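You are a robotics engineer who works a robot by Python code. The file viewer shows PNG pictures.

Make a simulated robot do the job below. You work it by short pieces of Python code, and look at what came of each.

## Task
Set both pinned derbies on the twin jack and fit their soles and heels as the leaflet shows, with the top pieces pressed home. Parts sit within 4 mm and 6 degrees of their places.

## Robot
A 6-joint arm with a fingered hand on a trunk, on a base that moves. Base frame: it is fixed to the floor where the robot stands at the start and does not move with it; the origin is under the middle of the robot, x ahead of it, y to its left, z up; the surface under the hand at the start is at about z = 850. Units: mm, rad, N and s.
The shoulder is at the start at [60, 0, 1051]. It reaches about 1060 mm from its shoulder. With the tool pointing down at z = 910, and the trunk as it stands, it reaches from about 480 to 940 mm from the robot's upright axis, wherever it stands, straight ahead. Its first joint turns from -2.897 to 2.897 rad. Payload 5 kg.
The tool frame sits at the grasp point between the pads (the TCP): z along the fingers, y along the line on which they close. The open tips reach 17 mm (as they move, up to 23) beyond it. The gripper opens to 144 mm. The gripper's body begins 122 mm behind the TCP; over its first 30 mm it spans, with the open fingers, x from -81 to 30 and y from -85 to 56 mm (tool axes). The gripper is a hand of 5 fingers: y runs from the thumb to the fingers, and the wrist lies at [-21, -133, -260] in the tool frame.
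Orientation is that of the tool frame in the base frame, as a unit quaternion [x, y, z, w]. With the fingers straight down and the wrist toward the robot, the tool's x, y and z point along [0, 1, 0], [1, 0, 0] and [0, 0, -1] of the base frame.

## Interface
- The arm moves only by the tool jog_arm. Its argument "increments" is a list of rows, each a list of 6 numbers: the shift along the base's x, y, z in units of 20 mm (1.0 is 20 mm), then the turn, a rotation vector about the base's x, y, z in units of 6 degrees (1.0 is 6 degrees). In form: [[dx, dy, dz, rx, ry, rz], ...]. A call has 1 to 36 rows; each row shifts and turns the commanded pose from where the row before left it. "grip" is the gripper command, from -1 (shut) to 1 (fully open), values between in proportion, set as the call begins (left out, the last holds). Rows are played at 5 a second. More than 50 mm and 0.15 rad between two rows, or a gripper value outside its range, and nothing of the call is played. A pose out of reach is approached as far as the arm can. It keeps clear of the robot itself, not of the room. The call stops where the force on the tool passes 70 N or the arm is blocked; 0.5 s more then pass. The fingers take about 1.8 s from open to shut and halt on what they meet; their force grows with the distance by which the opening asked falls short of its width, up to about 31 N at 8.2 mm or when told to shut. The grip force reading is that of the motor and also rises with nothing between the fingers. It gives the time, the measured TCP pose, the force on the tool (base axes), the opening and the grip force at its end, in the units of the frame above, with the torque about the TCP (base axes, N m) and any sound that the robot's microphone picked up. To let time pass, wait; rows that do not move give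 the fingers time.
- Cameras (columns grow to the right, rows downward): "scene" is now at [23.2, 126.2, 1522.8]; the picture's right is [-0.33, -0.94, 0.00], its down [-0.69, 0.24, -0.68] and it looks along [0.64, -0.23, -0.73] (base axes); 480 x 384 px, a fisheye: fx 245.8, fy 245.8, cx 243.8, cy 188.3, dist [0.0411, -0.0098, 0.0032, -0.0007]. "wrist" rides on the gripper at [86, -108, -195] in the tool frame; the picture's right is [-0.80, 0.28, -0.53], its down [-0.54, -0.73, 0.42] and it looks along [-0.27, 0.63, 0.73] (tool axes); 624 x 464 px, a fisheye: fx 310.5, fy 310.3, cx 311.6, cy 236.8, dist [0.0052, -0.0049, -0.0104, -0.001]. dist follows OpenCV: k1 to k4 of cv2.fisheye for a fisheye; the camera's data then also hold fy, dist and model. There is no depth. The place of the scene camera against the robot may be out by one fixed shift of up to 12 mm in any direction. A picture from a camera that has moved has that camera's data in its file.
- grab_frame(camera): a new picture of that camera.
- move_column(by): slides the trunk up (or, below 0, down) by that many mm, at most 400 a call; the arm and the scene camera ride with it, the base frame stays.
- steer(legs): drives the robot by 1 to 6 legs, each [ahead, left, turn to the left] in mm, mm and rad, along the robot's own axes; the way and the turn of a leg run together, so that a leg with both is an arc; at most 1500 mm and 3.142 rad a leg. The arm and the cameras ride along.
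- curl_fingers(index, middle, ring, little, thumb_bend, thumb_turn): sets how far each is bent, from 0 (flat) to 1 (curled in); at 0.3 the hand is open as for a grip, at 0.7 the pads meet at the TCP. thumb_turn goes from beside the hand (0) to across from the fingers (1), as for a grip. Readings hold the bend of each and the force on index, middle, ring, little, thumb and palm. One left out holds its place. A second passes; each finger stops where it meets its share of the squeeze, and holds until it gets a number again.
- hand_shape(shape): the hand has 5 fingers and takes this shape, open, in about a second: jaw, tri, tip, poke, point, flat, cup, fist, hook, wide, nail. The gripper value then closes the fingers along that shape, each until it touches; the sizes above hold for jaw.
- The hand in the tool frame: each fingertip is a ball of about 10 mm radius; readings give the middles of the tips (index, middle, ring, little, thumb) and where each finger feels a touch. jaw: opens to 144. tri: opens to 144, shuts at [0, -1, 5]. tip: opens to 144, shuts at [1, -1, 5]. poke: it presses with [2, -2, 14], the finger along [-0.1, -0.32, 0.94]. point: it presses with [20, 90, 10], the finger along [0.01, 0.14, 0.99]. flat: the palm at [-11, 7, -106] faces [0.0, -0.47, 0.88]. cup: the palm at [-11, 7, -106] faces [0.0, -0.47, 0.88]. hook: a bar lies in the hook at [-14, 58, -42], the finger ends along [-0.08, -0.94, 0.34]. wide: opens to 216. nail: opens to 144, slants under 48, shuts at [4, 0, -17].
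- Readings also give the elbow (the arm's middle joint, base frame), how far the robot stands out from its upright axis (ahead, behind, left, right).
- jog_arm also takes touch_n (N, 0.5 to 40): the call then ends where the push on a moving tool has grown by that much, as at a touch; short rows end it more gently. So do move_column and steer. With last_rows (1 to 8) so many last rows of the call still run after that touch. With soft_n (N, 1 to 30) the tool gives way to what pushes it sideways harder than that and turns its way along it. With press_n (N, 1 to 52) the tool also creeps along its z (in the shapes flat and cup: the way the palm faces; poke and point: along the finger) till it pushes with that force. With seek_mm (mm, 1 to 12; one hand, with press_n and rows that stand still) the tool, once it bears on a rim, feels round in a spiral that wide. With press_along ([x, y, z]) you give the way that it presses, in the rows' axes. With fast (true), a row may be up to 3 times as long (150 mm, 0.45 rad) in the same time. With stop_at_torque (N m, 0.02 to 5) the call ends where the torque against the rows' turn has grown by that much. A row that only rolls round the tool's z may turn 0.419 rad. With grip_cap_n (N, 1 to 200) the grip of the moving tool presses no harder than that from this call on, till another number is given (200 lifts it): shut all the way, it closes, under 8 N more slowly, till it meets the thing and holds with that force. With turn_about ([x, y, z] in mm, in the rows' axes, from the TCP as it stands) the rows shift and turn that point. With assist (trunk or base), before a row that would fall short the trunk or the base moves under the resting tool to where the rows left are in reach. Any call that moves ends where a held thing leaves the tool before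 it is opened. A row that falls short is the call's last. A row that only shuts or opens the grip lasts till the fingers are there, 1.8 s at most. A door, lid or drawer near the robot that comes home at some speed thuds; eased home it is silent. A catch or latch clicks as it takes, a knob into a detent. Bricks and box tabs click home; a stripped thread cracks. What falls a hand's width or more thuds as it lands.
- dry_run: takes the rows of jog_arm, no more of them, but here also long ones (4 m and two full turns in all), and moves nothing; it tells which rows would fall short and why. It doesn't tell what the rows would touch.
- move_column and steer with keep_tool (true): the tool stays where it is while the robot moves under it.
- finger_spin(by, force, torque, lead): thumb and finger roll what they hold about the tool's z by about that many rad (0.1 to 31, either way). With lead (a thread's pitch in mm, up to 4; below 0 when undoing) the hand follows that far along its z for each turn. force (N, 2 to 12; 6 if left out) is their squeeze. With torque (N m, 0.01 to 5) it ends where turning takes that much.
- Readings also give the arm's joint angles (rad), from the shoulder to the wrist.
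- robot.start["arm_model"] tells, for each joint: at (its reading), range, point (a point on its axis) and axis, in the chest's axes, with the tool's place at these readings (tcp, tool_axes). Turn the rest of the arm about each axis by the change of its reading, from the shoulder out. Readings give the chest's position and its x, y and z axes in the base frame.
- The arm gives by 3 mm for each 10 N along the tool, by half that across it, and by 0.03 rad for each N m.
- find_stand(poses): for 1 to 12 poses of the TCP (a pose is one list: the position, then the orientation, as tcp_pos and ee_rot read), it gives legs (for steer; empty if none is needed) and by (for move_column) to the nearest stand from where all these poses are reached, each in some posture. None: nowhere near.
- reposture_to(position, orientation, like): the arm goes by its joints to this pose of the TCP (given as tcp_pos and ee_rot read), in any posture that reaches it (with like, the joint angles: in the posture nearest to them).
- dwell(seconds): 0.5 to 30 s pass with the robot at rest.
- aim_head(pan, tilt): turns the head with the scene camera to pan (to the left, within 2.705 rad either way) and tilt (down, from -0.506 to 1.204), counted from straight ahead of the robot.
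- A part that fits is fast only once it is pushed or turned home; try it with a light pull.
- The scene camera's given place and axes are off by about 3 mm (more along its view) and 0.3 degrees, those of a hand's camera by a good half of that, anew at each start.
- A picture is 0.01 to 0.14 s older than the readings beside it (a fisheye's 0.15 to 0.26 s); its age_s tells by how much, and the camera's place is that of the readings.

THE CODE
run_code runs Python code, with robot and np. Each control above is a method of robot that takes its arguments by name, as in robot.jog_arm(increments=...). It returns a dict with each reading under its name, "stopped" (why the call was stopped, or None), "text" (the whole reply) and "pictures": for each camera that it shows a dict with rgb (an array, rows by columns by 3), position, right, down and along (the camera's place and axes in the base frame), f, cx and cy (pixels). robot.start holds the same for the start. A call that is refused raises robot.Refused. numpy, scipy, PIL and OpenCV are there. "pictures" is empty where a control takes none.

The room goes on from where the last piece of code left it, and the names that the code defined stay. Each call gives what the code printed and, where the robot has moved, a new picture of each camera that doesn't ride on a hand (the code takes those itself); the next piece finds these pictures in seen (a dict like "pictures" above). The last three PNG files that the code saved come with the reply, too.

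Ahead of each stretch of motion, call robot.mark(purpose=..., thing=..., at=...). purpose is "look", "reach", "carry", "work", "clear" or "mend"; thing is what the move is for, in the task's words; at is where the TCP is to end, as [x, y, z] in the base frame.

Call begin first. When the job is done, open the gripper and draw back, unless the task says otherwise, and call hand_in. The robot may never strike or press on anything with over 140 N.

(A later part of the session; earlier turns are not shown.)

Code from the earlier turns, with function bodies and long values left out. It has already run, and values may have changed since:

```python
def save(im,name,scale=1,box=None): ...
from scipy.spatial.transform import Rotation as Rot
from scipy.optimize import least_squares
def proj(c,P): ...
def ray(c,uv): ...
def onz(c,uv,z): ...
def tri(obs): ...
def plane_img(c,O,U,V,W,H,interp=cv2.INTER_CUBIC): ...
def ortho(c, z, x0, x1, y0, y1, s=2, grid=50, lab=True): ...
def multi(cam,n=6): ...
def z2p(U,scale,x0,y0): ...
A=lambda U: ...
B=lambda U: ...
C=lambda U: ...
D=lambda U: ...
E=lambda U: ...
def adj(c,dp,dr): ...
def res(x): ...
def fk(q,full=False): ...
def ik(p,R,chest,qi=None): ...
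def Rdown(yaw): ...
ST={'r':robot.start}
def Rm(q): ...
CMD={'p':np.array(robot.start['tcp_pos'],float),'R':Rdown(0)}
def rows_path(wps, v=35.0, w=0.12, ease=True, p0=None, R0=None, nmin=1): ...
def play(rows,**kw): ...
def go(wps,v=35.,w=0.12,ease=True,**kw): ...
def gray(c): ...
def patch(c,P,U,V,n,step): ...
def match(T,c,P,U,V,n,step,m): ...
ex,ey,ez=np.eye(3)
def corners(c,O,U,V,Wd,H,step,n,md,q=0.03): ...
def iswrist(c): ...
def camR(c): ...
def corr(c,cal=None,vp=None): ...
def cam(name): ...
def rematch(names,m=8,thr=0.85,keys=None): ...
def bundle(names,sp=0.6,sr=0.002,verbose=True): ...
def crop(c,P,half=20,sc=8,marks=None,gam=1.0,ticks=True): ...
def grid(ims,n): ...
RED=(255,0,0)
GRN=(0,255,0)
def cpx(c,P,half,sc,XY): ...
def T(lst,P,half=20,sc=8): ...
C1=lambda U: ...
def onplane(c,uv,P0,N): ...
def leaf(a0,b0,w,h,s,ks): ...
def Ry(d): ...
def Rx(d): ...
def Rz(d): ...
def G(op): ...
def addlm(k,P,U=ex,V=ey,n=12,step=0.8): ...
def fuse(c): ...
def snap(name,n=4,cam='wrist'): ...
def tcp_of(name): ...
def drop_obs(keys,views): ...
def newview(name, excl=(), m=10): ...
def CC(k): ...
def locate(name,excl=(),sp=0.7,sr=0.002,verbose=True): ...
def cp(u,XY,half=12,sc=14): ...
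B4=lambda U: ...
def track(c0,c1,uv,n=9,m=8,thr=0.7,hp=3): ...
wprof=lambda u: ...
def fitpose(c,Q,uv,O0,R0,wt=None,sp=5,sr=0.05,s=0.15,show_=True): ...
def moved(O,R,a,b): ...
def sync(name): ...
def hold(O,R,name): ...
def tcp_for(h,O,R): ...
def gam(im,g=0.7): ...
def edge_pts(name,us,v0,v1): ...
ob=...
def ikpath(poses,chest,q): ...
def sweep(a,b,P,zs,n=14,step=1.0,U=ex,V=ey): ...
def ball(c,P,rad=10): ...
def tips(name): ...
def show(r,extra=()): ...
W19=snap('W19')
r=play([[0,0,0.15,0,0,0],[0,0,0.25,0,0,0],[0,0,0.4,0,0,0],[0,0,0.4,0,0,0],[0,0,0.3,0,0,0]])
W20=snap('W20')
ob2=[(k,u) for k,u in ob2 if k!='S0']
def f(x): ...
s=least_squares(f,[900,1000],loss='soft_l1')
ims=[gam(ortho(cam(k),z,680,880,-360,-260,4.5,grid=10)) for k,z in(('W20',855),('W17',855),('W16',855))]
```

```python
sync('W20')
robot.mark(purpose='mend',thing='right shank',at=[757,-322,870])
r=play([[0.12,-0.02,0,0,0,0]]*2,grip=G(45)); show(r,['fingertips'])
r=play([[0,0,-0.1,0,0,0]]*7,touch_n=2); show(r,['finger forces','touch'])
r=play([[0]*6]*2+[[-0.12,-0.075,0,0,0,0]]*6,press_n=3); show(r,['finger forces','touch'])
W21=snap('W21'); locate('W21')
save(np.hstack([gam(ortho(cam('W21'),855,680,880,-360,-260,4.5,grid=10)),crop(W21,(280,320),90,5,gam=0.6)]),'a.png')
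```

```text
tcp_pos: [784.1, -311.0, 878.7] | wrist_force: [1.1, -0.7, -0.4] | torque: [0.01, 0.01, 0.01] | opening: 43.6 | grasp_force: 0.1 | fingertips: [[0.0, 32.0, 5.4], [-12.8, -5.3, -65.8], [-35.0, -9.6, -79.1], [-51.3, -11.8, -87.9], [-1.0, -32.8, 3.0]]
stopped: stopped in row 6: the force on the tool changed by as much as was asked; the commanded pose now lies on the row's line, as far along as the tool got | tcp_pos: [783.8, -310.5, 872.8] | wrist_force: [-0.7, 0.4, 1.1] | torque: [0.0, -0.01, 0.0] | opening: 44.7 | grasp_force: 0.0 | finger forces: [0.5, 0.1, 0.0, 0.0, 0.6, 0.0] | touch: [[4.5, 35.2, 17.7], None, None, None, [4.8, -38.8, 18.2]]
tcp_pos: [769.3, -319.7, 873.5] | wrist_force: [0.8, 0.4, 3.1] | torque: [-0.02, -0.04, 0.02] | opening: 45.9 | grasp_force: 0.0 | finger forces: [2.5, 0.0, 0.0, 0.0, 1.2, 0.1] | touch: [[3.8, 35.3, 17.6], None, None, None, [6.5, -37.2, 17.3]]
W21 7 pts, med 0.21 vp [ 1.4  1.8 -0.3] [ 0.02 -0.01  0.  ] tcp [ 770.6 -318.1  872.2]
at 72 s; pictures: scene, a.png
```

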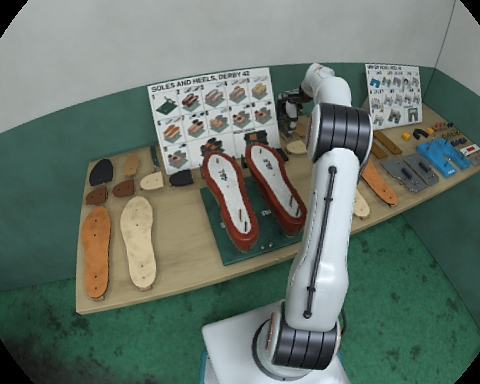

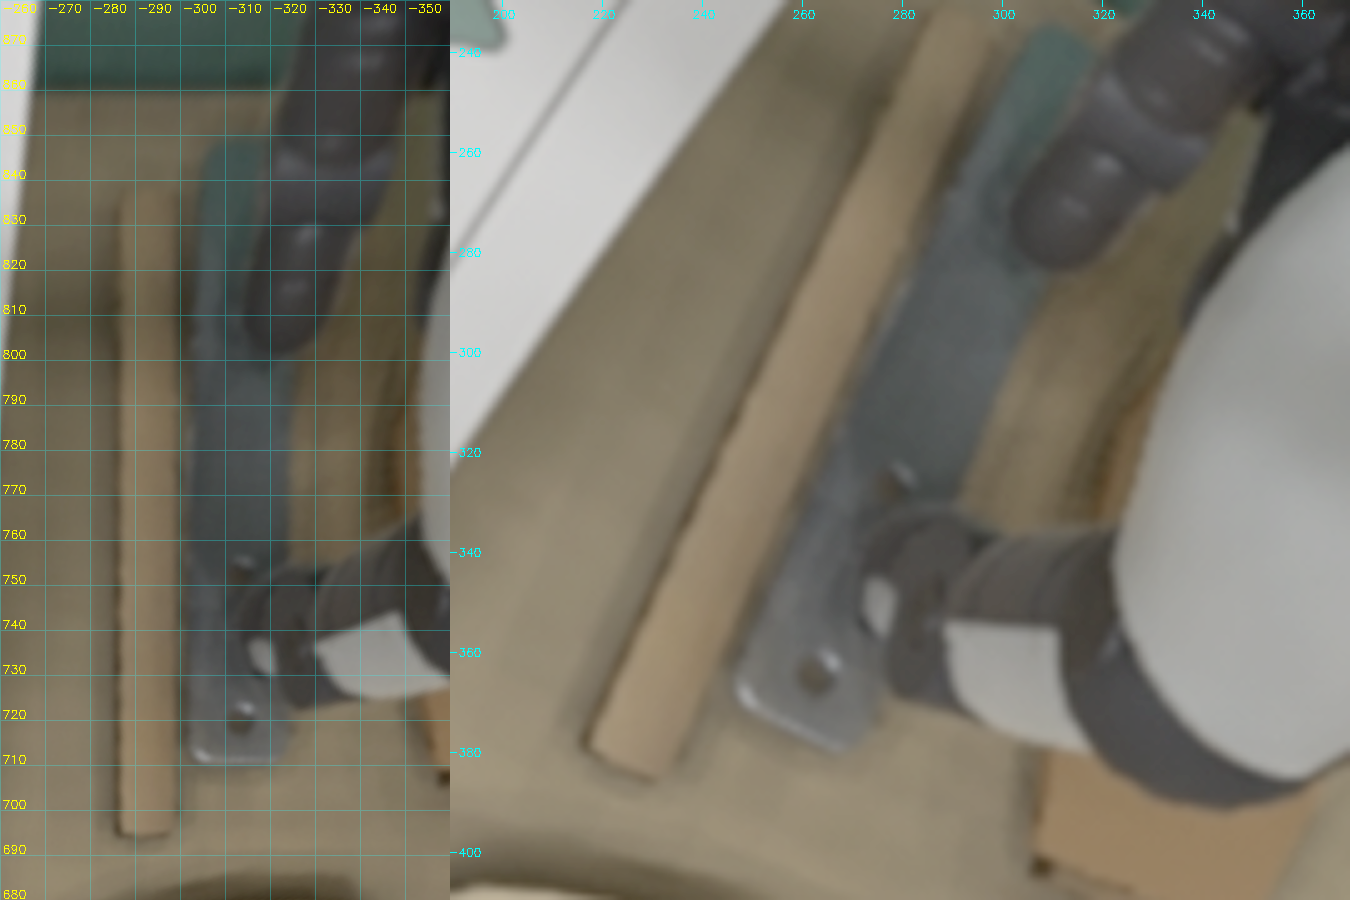

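```python
qn=np.array(ST['r']['joint angles']); print(qn,ST['r']['robot x, y, heading'])
poses=[(CMD['p'],CMD['R']),([715,-335,915],Rdown(45)),([765,-320,858],Rdown(90)),([765,-372,868],Rdown(90)),([560,-200,1040],Rdown(90)),([345,-96,1030],Rdown(90)),([345,-96,985],Rdown(90)),([345,24,985],Rdown(90)),([480,-96,1000],Rdown(90))]
for chest in ([0,-130,950],[0,-200,950],[25,-150,950]):
    print(chest)
    for (p_,_),o in zip(poses[1:],ikpath(poses,np.array(chest,float),qn)): print('  ',np.round(p_),*o)
```

```text
[ 0.536  0.712  0.     1.098  0.197  0.944 -1.03 ] [-0.4, -1.7, -0.003]
[0, -130, 950]
   [ 715 -335  915] [ 0.5   0.65  0.    1.09  0.22  1.5  -1.88] 0.0
   [ 765 -320  858] [ 0.43  1.23  0.    0.21 -0.18  2.24 -2.67] 0.155
   [ 765 -372  868] [ 0.49  1.22  0.    0.21 -0.16  2.19 -2.7 ] 0.238
   [ 560 -200 1040] [ 0.37  0.32  0.    1.28 -0.17  2.2  -2.67] 0.0
   [ 345  -96 1030] [ 0.31 -0.36  0.    2.04 -0.08  2.06 -2.58] 0.0
   [345 -96 985] [ 0.31 -0.36  0.    2.14 -0.01  1.92 -2.57] 0.0
   [345  24 985] [-0.07 -0.4   0.    2.18  0.17  1.63 -2.13] 0.0
   [ 480  -96 1000] [ 0.22  0.01  0.    1.76  0.03  1.87 -2.46] 0.0
[0, -200, 950]
   [ 715 -335  915] [ 0.4   0.55  0.    1.26  0.27  1.36 -1.79] 0.0
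   [ 765 -320  858] [ 0.34  1.24  0.    0.21 -0.19  2.28 -2.61] 0.068
   [ 765 -372  868] [ 0.41  1.22  0.    0.21 -0.19  2.26 -2.65] 0.139
   [ 560 -200 1040] [ 0.25  0.25  0.    1.37 -0.07  2.07 -2.5 ] 0.0
   [ 345  -96 1030] [ 0.1  -0.41  0.    2.07  0.04  1.88 -2.31] 0.0
   [345 -96 985] [ 0.1  -0.4   0.    2.18  0.1   1.76 -2.32] 0.0
   [345  24 985] [-0.29 -0.36  0.    2.15  0.24  1.45 -1.89] 0.0
   [ 480  -96 1000] [ 0.07 -0.02  0.    1.79  0.11  1.74 -2.28] 0.0
[25, -150, 950]
   [ 715 -335  915] [ 0.49  0.54  0.    1.26  0.25  1.43 -1.89] 0.0
   [ 765 -320  858] [ 0.41  1.24  0.    0.21 -0.27  2.39 -2.74] 0.051
   [ 765 -372  868] [ 0.48  1.22  0.    0.21 -0.25  2.34 -2.77] 0.134
   [ 560 -200 1040] [ 0.35  0.23  0.    1.41 -0.14  2.15 -2.64] 0.0
   [ 345  -96 1030] [ 0.28 -0.45  0.    2.11 -0.07  2.05 -2.53] 0.0
   [345 -96 985] [ 0.28 -0.45  0.    2.21 -0.    1.92 -2.53] 0.0
   [345  24 985] [-0.14 -0.47  0.    2.23  0.19  1.59 -2.04] 0.0
   [ 480  -96 1000] [ 0.19 -0.07  0.    1.85  0.05  1.84 -2.42] 0.0
at 72 s; pictures: none, as the robot has not moved
```

```python
def pose7(p,R): return list(map(float,p))+Rot.from_matrix(R).as_quat().tolist()
print(robot.find_stand(poses=[pose7([765,-320,858],Rdown(90)),pose7([765,-372,868],Rdown(90)),pose7([345,-96,985],Rdown(90)),pose7([345,24,985],Rdown(90))])['text'])
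qs=np.array([0.4,1.0,0,0.6,-0.1,2.1,-2.6])
for chest in ([40,-200,950],[40,-200,1030],[0,-300,950],[0,-300,1030],[20,-250,1030],[50,-150,1030],[0,-400,1030]):
    print(chest,[ (lambda o:(o[0][[3,6]].round(2).tolist(),round(o[1],3)))(ik(np.array(P),Rdown(90),np.array(chest,float),qs)) for P in([765,-320,858],[765,-372,868],[765,-515,868],[345,24,985],[500,24,1000])])
# trunk platform corners from two scene pictures and a wrist picture
S2=snap('S2',cam='scene')
save(np.hstack([crop(cam('W3'),(400,400),64,6),crop(cam('W9'),(400,400),64,6)]),'a.png')
save(S2,'b.png',3)
```

```text
legs: [[225.0, -375.0, 0.0]]
by: -100.0
[40, -200, 950] [([0.63, -2.64], np.float64(0.0)), ([0.21, -2.8], np.float64(0.015)), ([0.21, -2.85], np.float64(0.249)), ([2.24, -1.84], np.float64(0.0)), ([1.83, -1.97], np.float64(0.0))]
[40, -200, 1030] [([0.78, -2.62], np.float64(0.0)), ([0.53, -2.72], np.float64(0.0)), ([0.21, -2.85], np.float64(0.197)), ([2.4, -1.91], np.float64(0.0)), ([1.97, -2.03], np.float64(0.0))]
[0, -300, 950] [([0.47, -2.45], np.float64(0.0)), ([0.21, -2.56], np.float64(0.027)), ([0.21, -2.68], np.float64(0.198)), ([2.05, -1.6], np.float64(0.0)), ([1.61, -1.77], np.float64(0.0))]
[0, -300, 1030] [([0.67, -2.45], np.float64(0.0)), ([0.47, -2.53], np.float64(0.0)), ([0.21, -2.69], np.float64(0.148)), ([2.2, -1.69], np.float64(0.0)), ([1.76, -1.83], np.float64(0.0))]
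[20, -250, 1030] [([0.74, -2.53], np.float64(0.0)), ([0.53, -2.62], np.float64(0.0)), ([0.21, -2.78], np.float64(0.167)), ([2.31, -1.79], np.float64(0.0)), ([1.87, -1.93], np.float64(0.0))]
[50, -150, 1030] [([0.68, -2.71], np.float64(0.0)), ([0.21, -2.86], np.float64(0.009)), ([0.21, -2.88], np.float64(0.265)), ([2.45, -2.08], np.float64(0.0)), ([2.03, -2.15], np.float64(0.0))]
[0, -400, 1030] [([0.81, -2.3], np.float64(0.0)), ([0.74, -2.37], np.float64(0.0)), ([0.21, -2.61], np.float64(0.021)), ([2.02, -1.46], np.float64(0.0)), ([1.59, -1.63], np.float64(0.0))]
at 72 s; pictures: scene, a.png, b.png
```

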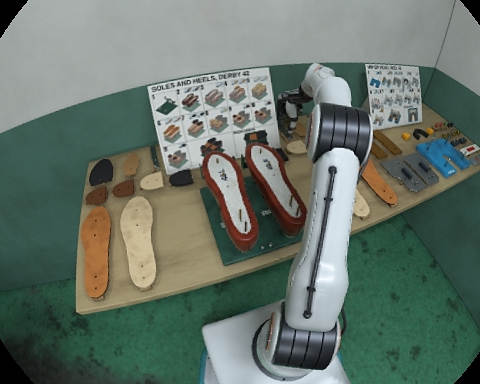

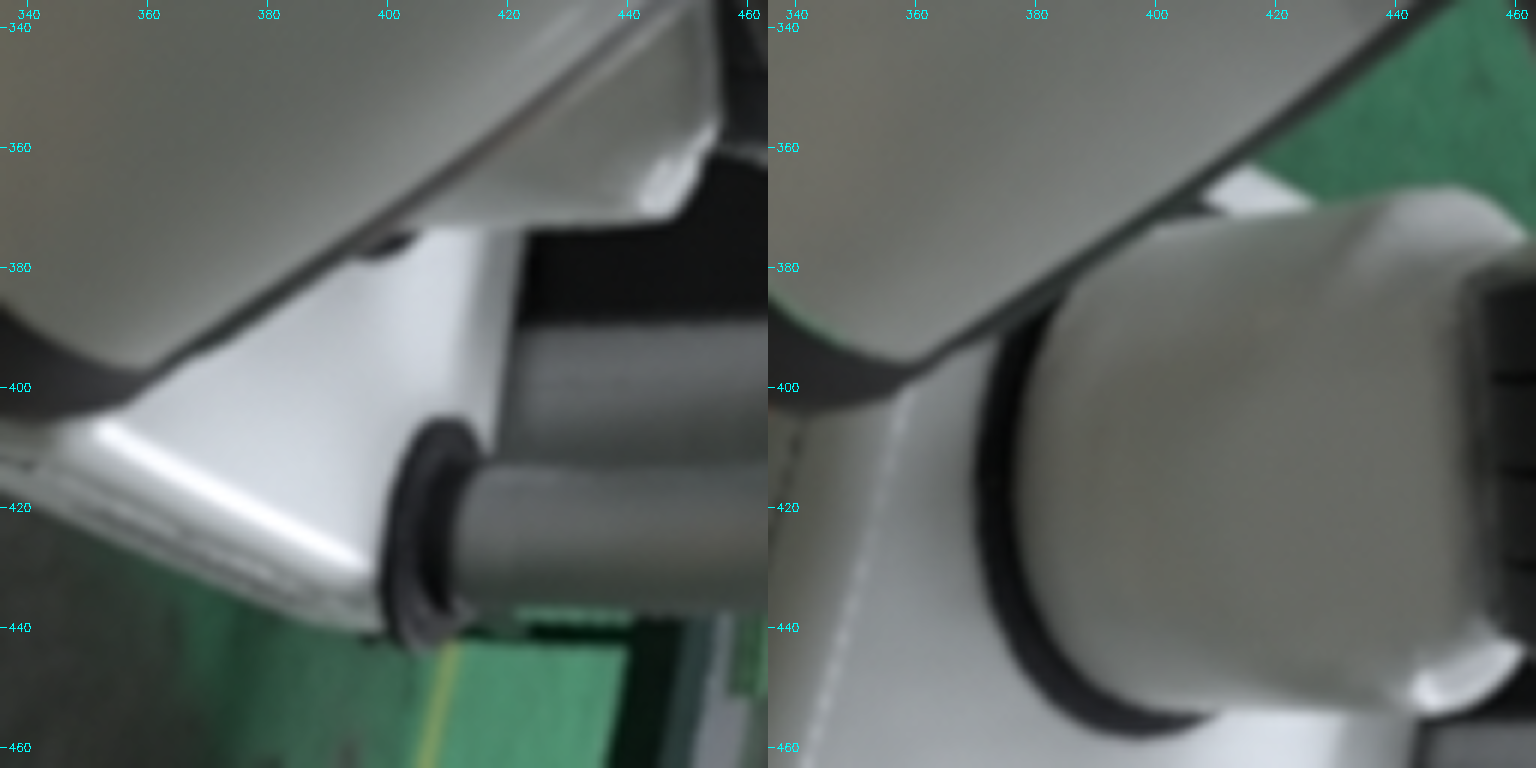

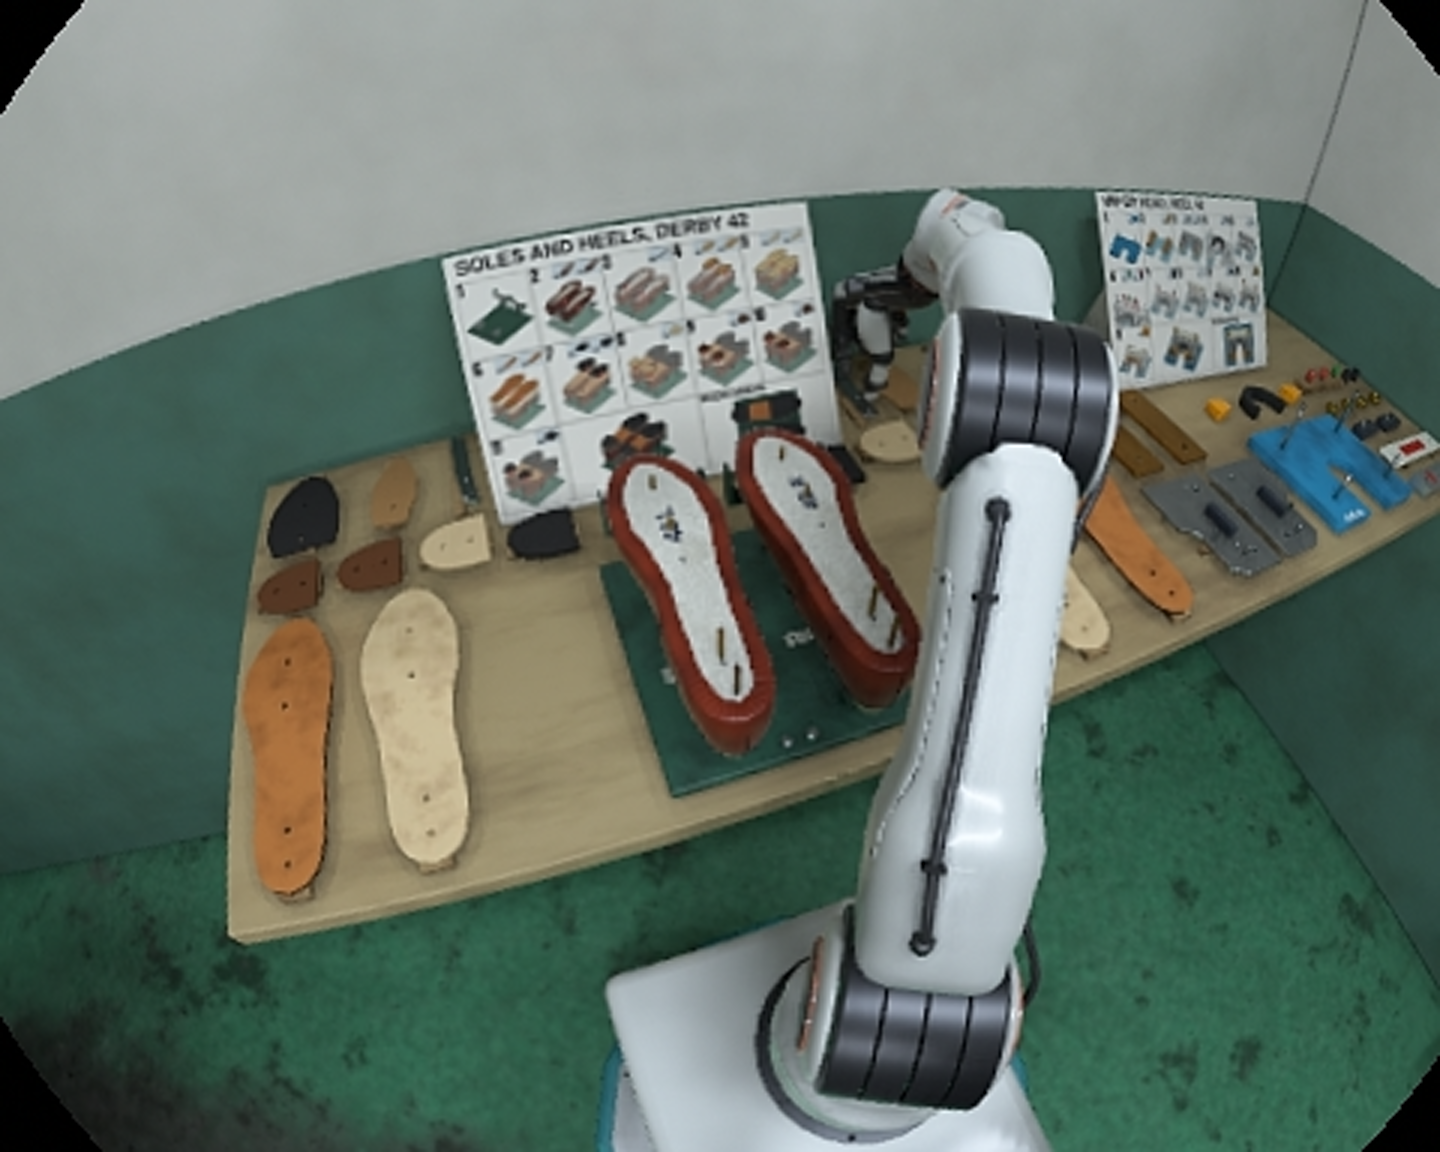

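```python
sync('W21')
robot.mark(purpose='reach',thing='right shank',at=[765,-318,858])
rows=rows_path([([762,-320,895],Rdown(3)),([728,-330,912],Rdown(28)),([715,-335,915],Rdown(50))],v=30,w=0.14)
print(robot.dry_run(increments=rows.tolist())['text'])
r=play(rows); show(r)
r=robot.steer(legs=[[55,-220,0]],keep_tool=True); ST['r']=r; show(r,['robot x, y, heading','chest position','joint angles','ee_rot'])
r=robot.hand_shape(shape='nail'); ST['r']=r; show(r,['fingertips','bend'])
W22=snap('W22'); locate('W22'); save(W22,'w.png',2)
```

```text
every row is in reach
fingertips at the last pose, as now bent (base frame): [[734.0, -312.0, 909.0], [719.0, -348.0, 982.0], [733.0, -367.0, 994.0], [744.0, -379.0, 1003.0], [691.0, -363.0, 911.0]]
tcp_pos: [712.9, -336.8, 914.1] | wrist_force: [0.7, -0.4, -0.7] | torque: [-0.05, 0.0, 0.03] | opening: 46.1 | grasp_force: 0.1
tcp_pos: [711.4, -335.8, 915.0] | wrist_force: [-0.1, 0.2, 0.2] | torque: [-0.02, -0.03, 0.01] | opening: 46.1 | grasp_force: 0.0 | robot x, y, heading: [-0.4, -1.7, -0.003] | chest position: [2.3, -1.2, 950.7] | joint angles: [0.658, 1.148, 0.0, 0.232, -0.061, 2.089, -2.14] | ee_rot: [0.342, 0.94, -0.001, 0.003]
tcp_pos: [711.3, -335.7, 914.9] | wrist_force: [0.4, -0.2, -0.1] | torque: [0.01, 0.02, 0.01] | opening: 140.8 | grasp_force: 0.1 | fingertips: [[0.3, 81.1, 3.6], [-12.2, -5.3, -67.1], [-35.0, -9.6, -79.1], [-51.3, -11.8, -87.9], [0.3, -82.0, 2.9]] | bend: [0.3, 0.93, 0.95, 0.96, 0.28, 0.99]
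W22 34 pts, med 0.12 vp [ 0.5  0.9 -1.6] [0.07 0.   0.06] tcp [ 712.3 -335.4  913.2]
at 76 s; pictures: scene, w.png
```

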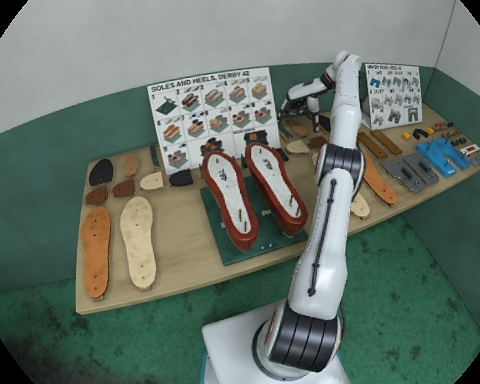

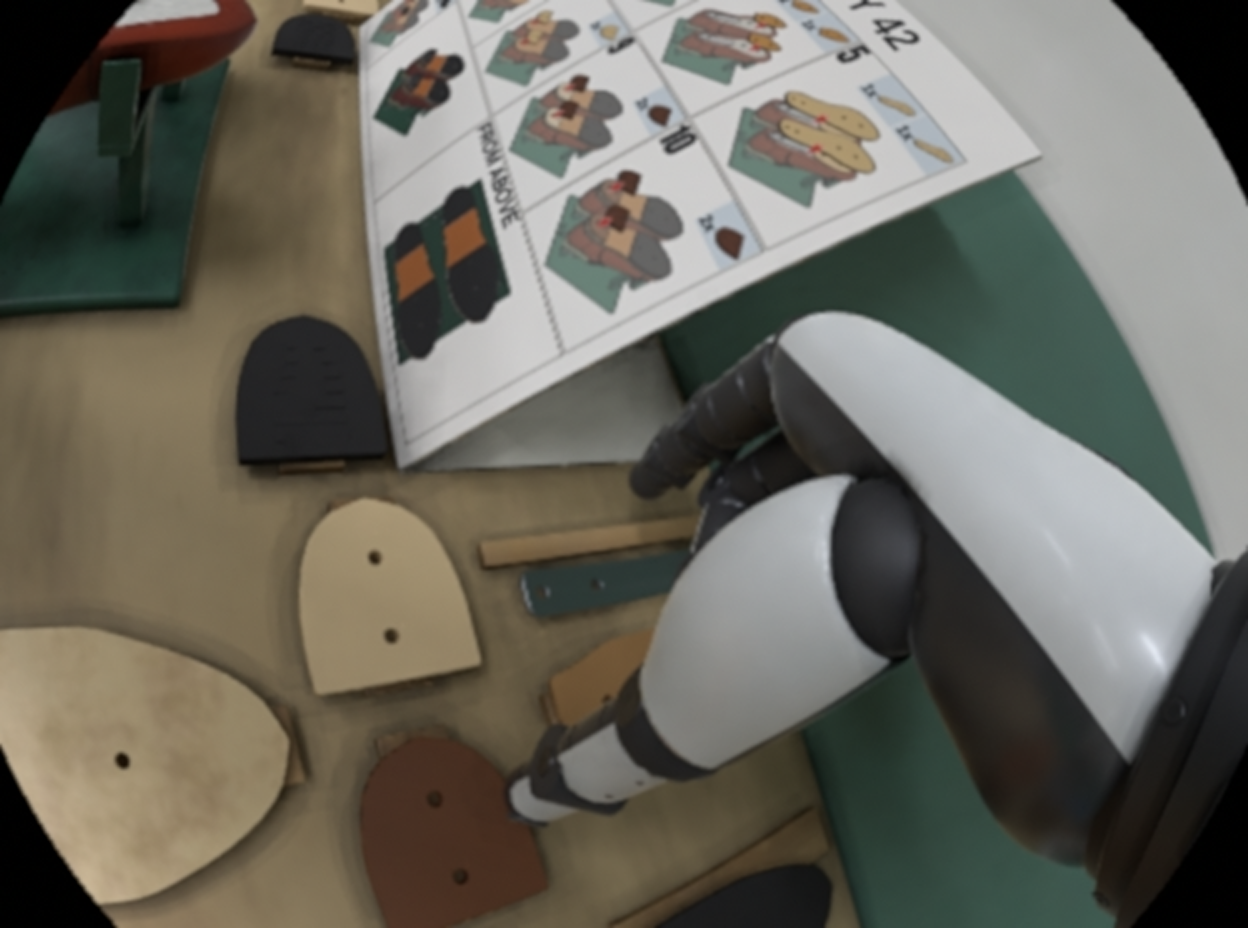

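```python
print(ST['r']['text'])
c=cam('W22'); print(onz(c,E((820,810)),856))
c=cam('W14'); print('other stand',onz(c,np.array([[262,65],[207,27.]]),852).round(0))
```

```text
clock: 75.5
tcp_pos: [711.3, -335.7, 914.9]
ee_rot: [0.342, 0.94, -0.001, 0.003]
wrist_force: [0.4, -0.2, -0.1]
torque: [0.01, 0.02, 0.01]
opening: 140.8
grasp_force: 0.1
shape: nail
bend: [0.3, 0.93, 0.95, 0.96, 0.28, 0.99]
finger forces: [0.0, 0.0, 0.1, 0.0, 0.0, 0.1]
fingertips: [[0.3, 81.1, 3.6], [-12.2, -5.3, -67.1], [-35.0, -9.6, -79.1], [-51.3, -11.8, -87.9], [0.3, -82.0, 2.9]]
joint angles: [0.658, 1.148, 0.0, 0.232, -0.061, 2.089, -2.14]
elbow: [327.6, -207.5, 1060.0]
trunk travel left (down, up): [-360.0, 230.0]
robot x, y, heading: [-0.4, -1.7, -0.003]
stands out: [801.0, 319.0, 319.0, 514.0]
chest position: [2.4, -1.2, 950.7]
chest axes: [[1.0, 0.0, -0.0015], [0.0, 1.0, 0.0009], [0.0015, -0.0009, 1.0]]
head pan, tilt: [-0.342, 0.82]
[ 853.58889615 -477.47233496  856.        ]
other stand [[ 664. -713.  852.]
 [ 860. -722.  852.]]
at 76 s; pictures: none, as the robot has not moved
```

```python
r=robot.steer(legs=[[55,-220,0]],keep_tool=True); ST['r']=r; print(r['text'])
```

```text
clock: 80.5
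tcp_pos: [712.1, -335.2, 913.7]
ee_rot: [0.345, 0.939, -0.001, 0.002]
wrist_force: [-0.1, 0.0, 0.1]
torque: [-0.03, -0.02, 0.03]
opening: 137.8
grasp_force: 0.1
shape: nail
bend: [0.3, 0.93, 0.95, 0.96, 0.34, 0.98]
finger forces: [0.0, 0.1, 0.1, 0.0, 0.0, 0.0]
fingertips: [[0.3, 81.1, 3.6], [-12.2, -5.3, -67.1], [-35.0, -9.6, -79.1], [-51.3, -11.8, -87.9], [-0.5, -82.9, 3.0]]
joint angles: [0.412, 0.389, 0.0, 1.492, 0.302, 1.354, -1.923]
elbow: [271.3, -287.4, 1264.4]
trunk travel left (down, up): [-361.0, 229.0]
robot x, y, heading: [52.3, -214.7, -0.006]
stands out: [745.0, 319.0, 319.0, 319.0]
chest position: [55.4, -216.2, 951.7]
chest axes: [[1.0, -0.0046, -0.0011], [0.0046, 1.0, 0.0001], [0.0011, -0.0001, 1.0]]
head pan, tilt: [-0.342, 0.82]
at 81 s; pictures: scene
```

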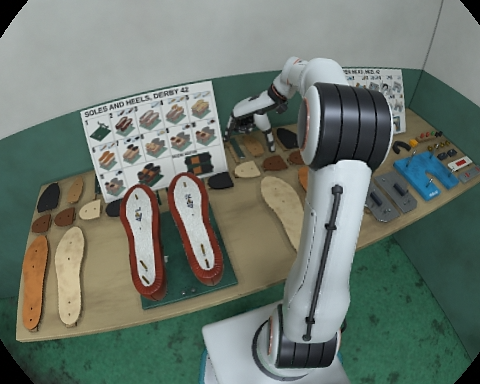

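```python
c=cam('W22'); print(onz(c,E((545,592)),860.5),onz(c,E((598,584)),857))
W23=snap('W23'); locate('W23'); sync('W23')
rows=rows_path([([750,-322,902],Rdown(80)),([764,-315,880],Rdown(89))],v=25,w=0.12)
print(robot.dry_run(increments=np.vstack([rows,[0,0,-1.2,0,0,0]]).tolist())['text'])
r=play(np.vstack([rows,np.zeros((2,6))]),grip=G(30)); show(r,['fingertips','bend'])
W24=snap('W24'); locate('W24'); c=cam('W24'); tp=tips('W24'); print(tp[[0,4]].round(1))
mk=[(ball(c,tp[0]),GRN,'l'),(ball(c,tp[4]),GRN,'l')]
S3=snap('S3',cam='scene')
save(np.hstack([crop(c,(290,310),90,5,mk,0.6),crop(S3,(243,135),30,15,None,0.6)]),'a.png')
```

```text
[ 719.63803869 -314.09321141  860.5       ] [ 751.79952437 -314.18564255  857.        ]
W23 34 pts, med 0.11 vp [-0.9  1.6 -0.6] [ 0.07 -0.01 -0.01] tcp [ 711.3 -333.8  913.5]
every row is in reach
fingertips at the last pose, as now bent (base frame): [[765.0, -235.0, 853.0], [776.0, -321.0, 924.0], [799.0, -326.0, 936.0], [814.0, -329.0, 945.0], [762.0, -399.0, 854.0]]
tcp_pos: [763.7, -315.0, 881.1] | wrist_force: [0.4, -0.1, -0.6] | torque: [0.01, 0.02, 0.01] | opening: 30.3 | grasp_force: 0.1 | fingertips: [[3.0, 25.7, -15.8], [-13.7, -5.9, -67.6], [-34.6, -9.7, -77.4], [-51.3, -11.8, -87.9], [3.3, -25.7, -18.5]] | bend: [0.71, 0.93, 0.95, 0.96, 0.48, 1.0]
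W24 45 pts, med 0.17 vp [-1.5 -0.2 -0.3] [-0.01  0.01 -0.06] tcp [ 762.8 -315.4  880.6]
[[ 760.3 -289.7  896.4]
 [ 759.  -341.1  899.1]]
at 88 s; pictures: scene, a.png
```

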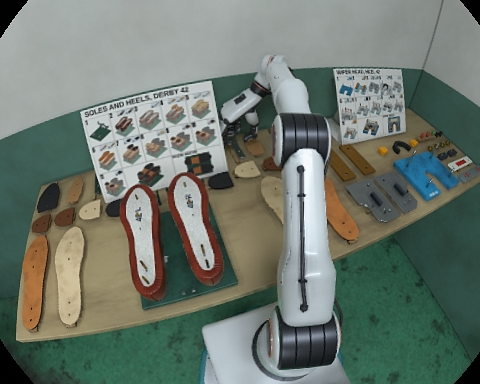

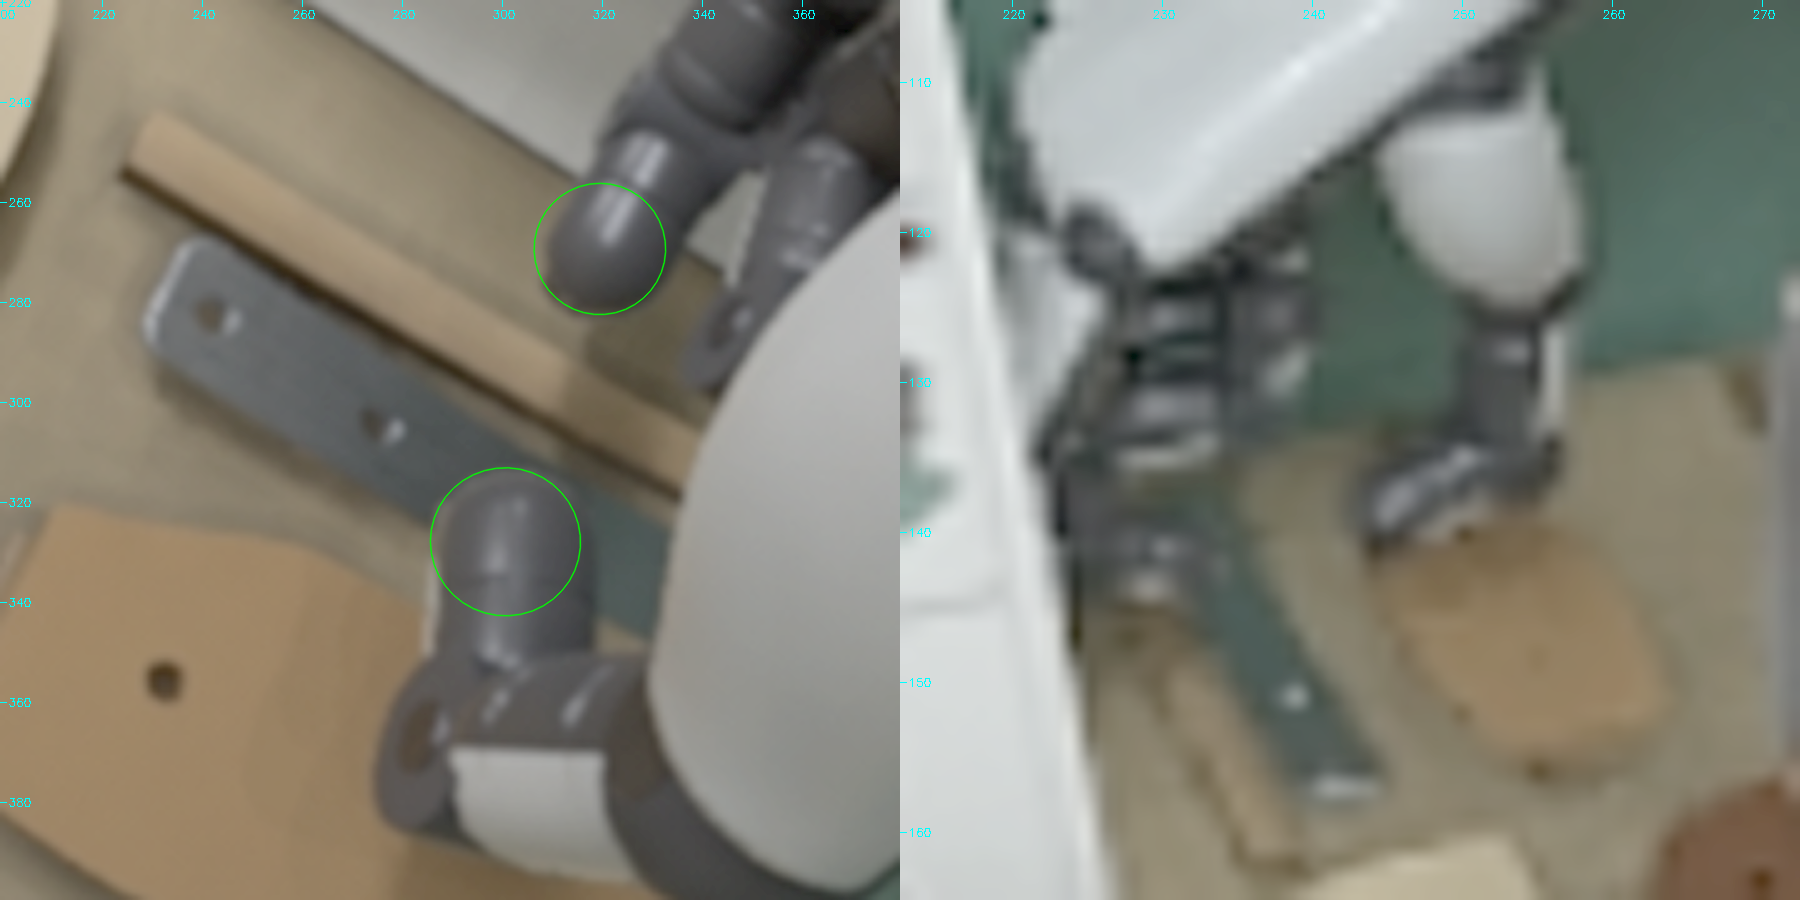

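```python
p_,R_=tcp_of('W24'); c=cam('W24')
def intool(c,p_,R_,uv,x): return R_.T@(onplane(c,np.array(uv,float),p_+R_@[x,0,0],R_[:,0])-p_)
for x in(11,14,17): print(x,'IP hub',intool(c,p_,R_,(283.5,366),x).round(1))
for x in(3,): print('IP centre',intool(c,p_,R_,(298,372),x).round(1),'index DIP',intool(c,p_,R_,(335,243),x).round(1))
s=cam('S3'); print(proj(s,tips('W24')[[0,4]]))
for uv in[(245.5,138.5),(253.5,134.5),(254,137.5),(248,140.5),(256.5,135),(231,141.5),(224,139),(222,134),(222,125),(220,112)]: print(uv,intool(s,p_,R_,uv,3).round(1))
ims=[gam(ortho(cam('W24'),z,680,800,-400,-270,6,grid=10)) for z in(857,864)]
save(np.hstack(ims),'a.png')
```

```text
11 IP hub [ 11.  -58.4 -30.4]
14 IP hub [ 14.  -60.3 -37.1]
17 IP hub [ 17.  -62.2 -43.9]
IP centre [  3.  -59.2 -34.7] index DIP [  3.   46.3 -27.6]
[[230.99258332 142.31733924]
 [244.81335643 138.99044871]]
(245.5, 138.5) [  3.  -28.4 -19.8]
(253.5, 134.5) [  3.  -58.5 -30.7]
(254, 137.5) [  3.  -60.8 -17. ]
(248, 140.5) [  3.  -38.   -8.8]
(256.5, 135) [  3.  -70.2 -26. ]
(231, 141.5) [  3.   25.6 -19.4]
(224, 139) [  3.   50.2 -36.1]
(222, 134) [  3.   56.1 -58.6]
(222, 125) [  3.   54.  -94.4]
(220, 112) [   3.    57.9 -144.7]
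at 88 s; pictures: a.png
```

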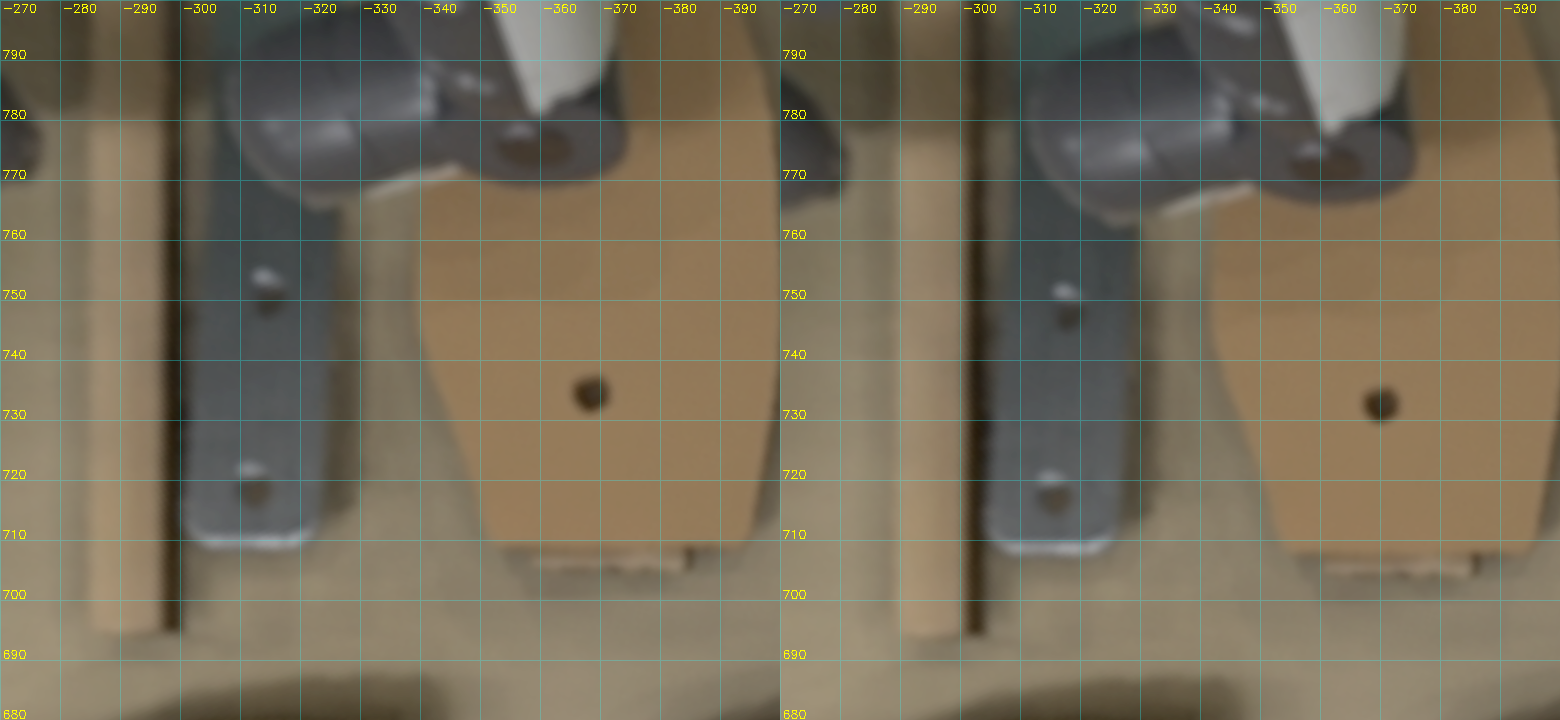

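```python
ims=[]
for k in('W24','W23'):
    for P in([719.6,-314,860.5],[752,-314,857]): ims.append(crop(cam(k),P,10,16,gam=0.7))
save(grid(ims,4),'a.png')
for k in('W24','W23','W16'): print(k,[proj(cam(k),np.array(P)).round(1) for P in([719.6,-314,860.5],[752,-314,857])])
```

```text
W24 [array([244.1, 283.7]), array([276.8, 304.6])]
W23 [array([273.4, 297.2]), array([299.9, 292.9])]
W16 [array([242.6, 353.4]), array([252.9, 327. ])]
at 88 s; pictures: a.png
```

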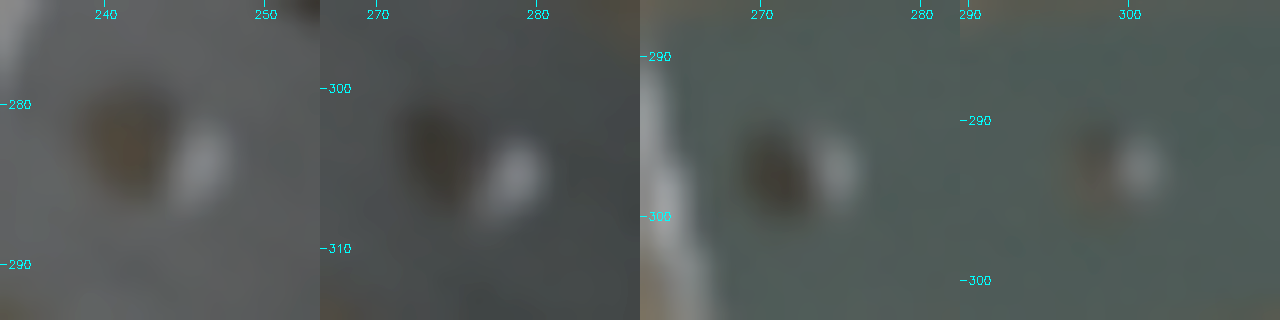

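```python
h4,e4=T([('W24',(153,152)),('W23',(803,172))],[719.6,-314,860.5],10,16); h3,e3=T([('W24',(472,162)),('W23',(1115,168))],[752,-314,857],10,16); print(h4,e4,h3,e3)
sync('W24')
mid=(h4+h3)/2; yawS=np.degrees(np.arctan2(h3[1]-h4[1],h3[0]-h4[0])); print(mid,yawS)
tgt=np.array([mid[0]+3.2-1,mid[1]+1.7,857-4+6.])
r=go([(tgt+[3,0,8],Rdown(90+yawS)),(tgt,Rdown(90+yawS))],v=12,grip=G(22.5)); show(r,['fingertips'])
r=play([[0,0,-0.06,0,0,0]]*8,touch_n=1.5); show(r,['finger forces','touch','fingertips'])
W25=snap('W25'); locate('W25'); print(tips('W25')[[0,4]].round(1))
save(crop(W25,(290,310),80,6,gam=0.6),'a.png')
```

```text
[ 718.7 -314.1  860.9] [array([ 0.1, -0. ]), array([-0. ,  0.1])] [ 751.8 -313.9  856.1] [array([ 0.1, -0. ]), array([-0.,  0.])]
[ 735.25 -314.    858.5 ] 0.34619385046104456
tcp_pos: [738.6, -313.8, 857.6] | wrist_force: [-0.1, -0.3, -0.8] | torque: [-0.03, -0.02, 0.0] | opening: 23.6 | grasp_force: 0.1 | fingertips: [[3.7, 20.2, -15.8], [-12.3, -5.4, -68.2], [-35.8, -10.2, -80.0], [-51.6, -12.2, -89.2], [2.8, -22.2, -17.9]]
stopped: stopped in row 8: the force on the tool changed by as much as was asked; the commanded pose now lies on the row's line, as far along as the tool got | tcp_pos: [738.6, -312.9, 853.4] | wrist_force: [-1.1, 1.0, 0.9] | torque: [-0.04, -0.05, -0.01] | opening: 23.4 | grasp_force: 0.1 | finger forces: [0.0, 0.1, 0.1, 0.1, 0.2, 0.1] | fingertips: [[3.7, 20.2, -15.8], [-12.4, -4.8, -67.5], [-35.5, -10.2, -77.9], [-50.8, -10.8, -87.5], [2.9, -22.3, -17.5]]
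W25 40 pts, med 0.12 vp [-1.9  0.4 -0.4] [ 0.11 -0.06 -0.01] tcp [ 737.8 -313.   852.3]
[[ 734.1 -292.8  868.1]
 [ 735.  -335.3  869.8]]
at 92 s; pictures: scene, a.png
```

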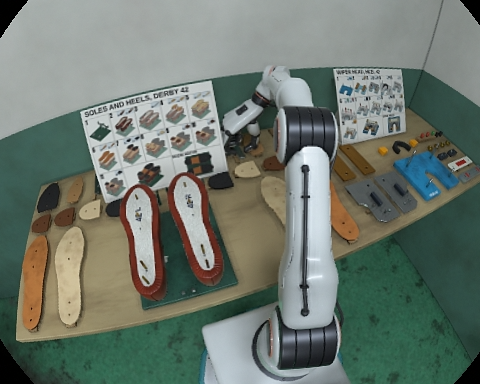

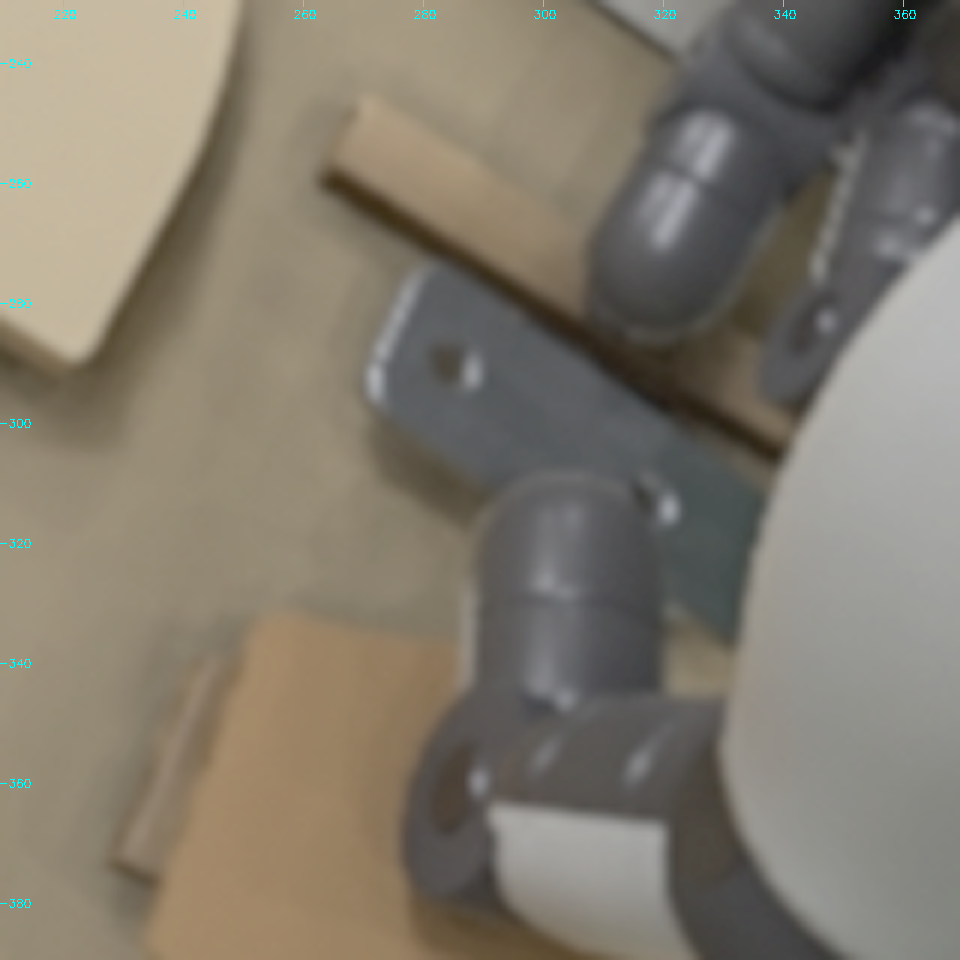

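```python
r=play([[0,-0.025,-0.05,0,0,0],[0,-0.025,-0.06,0,0,0],[0]*6],grip=G(16),grip_cap_n=10); show(r,['finger forces','touch','fingertips','mean force'])
W26=snap('W26'); locate('W26'); print(tips('W26')[[0,4]].round(1))
save(crop(W26,(290,310),80,6,gam=0.6),'a.png')
```

```text
tcp_pos: [738.5, -313.2, 853.3] | wrist_force: [0.3, 0.5, -0.3] | torque: [0.0, 0.05, 0.02] | opening: 13.2 | grasp_force: 0.1 | finger forces: [0.0, 0.0, 0.1, 0.0, 0.1, 0.0] | fingertips: [[4.0, 16.0, -17.3], [-11.7, -5.8, -72.2], [-35.0, -11.4, -82.1], [-51.5, -11.4, -91.8], [2.9, -16.2, -19.7]]
W26 39 pts, med 0.17 vp [-1.3 -0.2 -1.1] [-0.07 -0.01 -0.11] tcp [ 737.3 -314.1  850.9]
[[ 733.2 -298.1  868.2]
 [ 734.5 -330.3  870.6]]
at 93 s; pictures: scene, a.png
```

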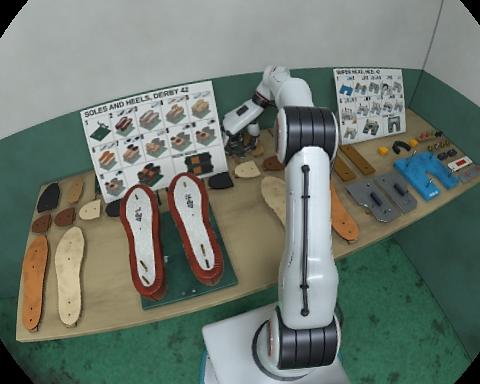

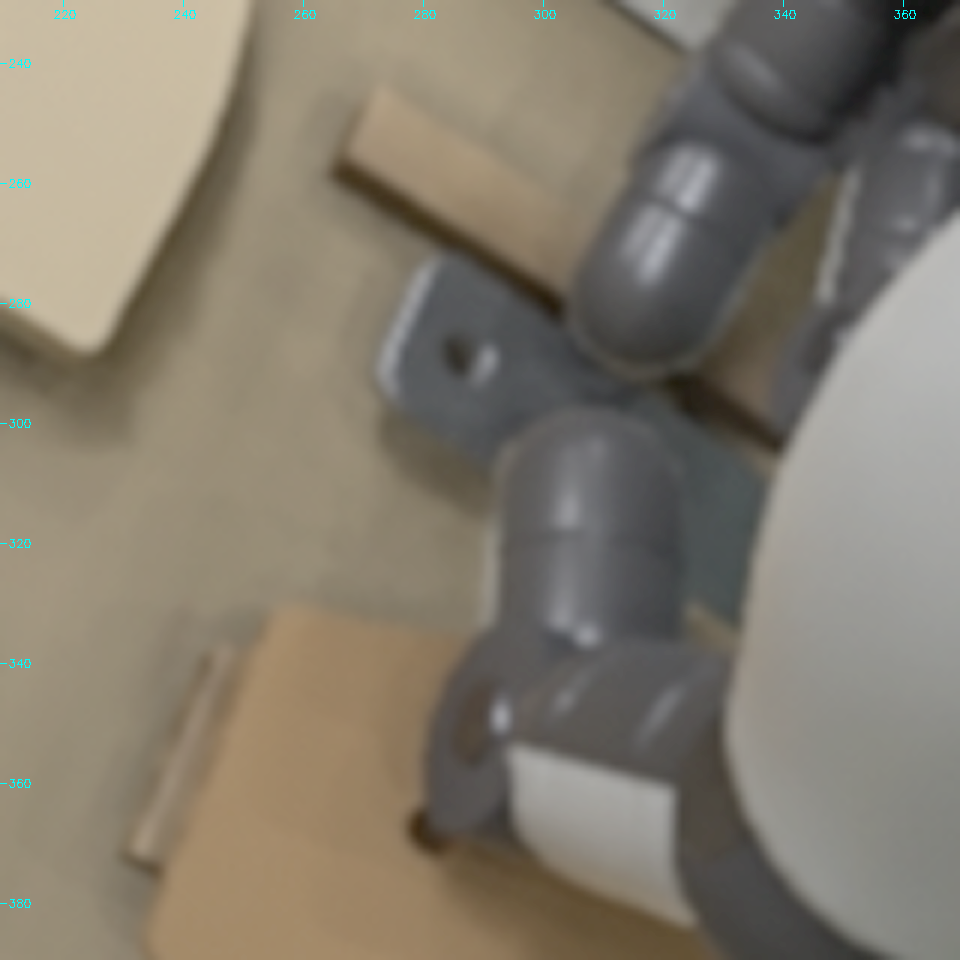

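```python
r=play([[0,-0.008,-0.05,0,0,0]]*3+[[0]*6]*2); show(r,['finger forces','touch','mean force'])
W27=snap('W27'); locate('W27'); print(tips('W27')[[0,4]].round(1))
save(np.hstack([crop(cam(k),(290,310),50,7,[(np.array([h4,h3]),RED)],gam=0.6) for k in('W26','W27')]),'a.png')
```

```text
tcp_pos: [738.5, -312.7, 851.9] | wrist_force: [-1.5, 0.1, 7.6] | torque: [-0.01, 0.06, 0.05] | opening: 15.4 | grasp_force: 0.0 | finger forces: [4.9, 0.0, 0.0, 0.1, 2.0, 0.0] | touch: [[9.4, 15.4, -6.0], None, None, None, [-2.1, -52.3, -14.3]] | mean force: [-0.45, -0.23, 6.06]
W27 39 pts, med 0.14 vp [-1.4  0.1 -0.8] [-0.03 -0.07 -0.17] tcp [ 738.1 -313.5  850.9]
[[ 734.3 -296.4  866. ]
 [ 735.5 -333.2  868.7]]
at 94 s; pictures: scene, a.png
```

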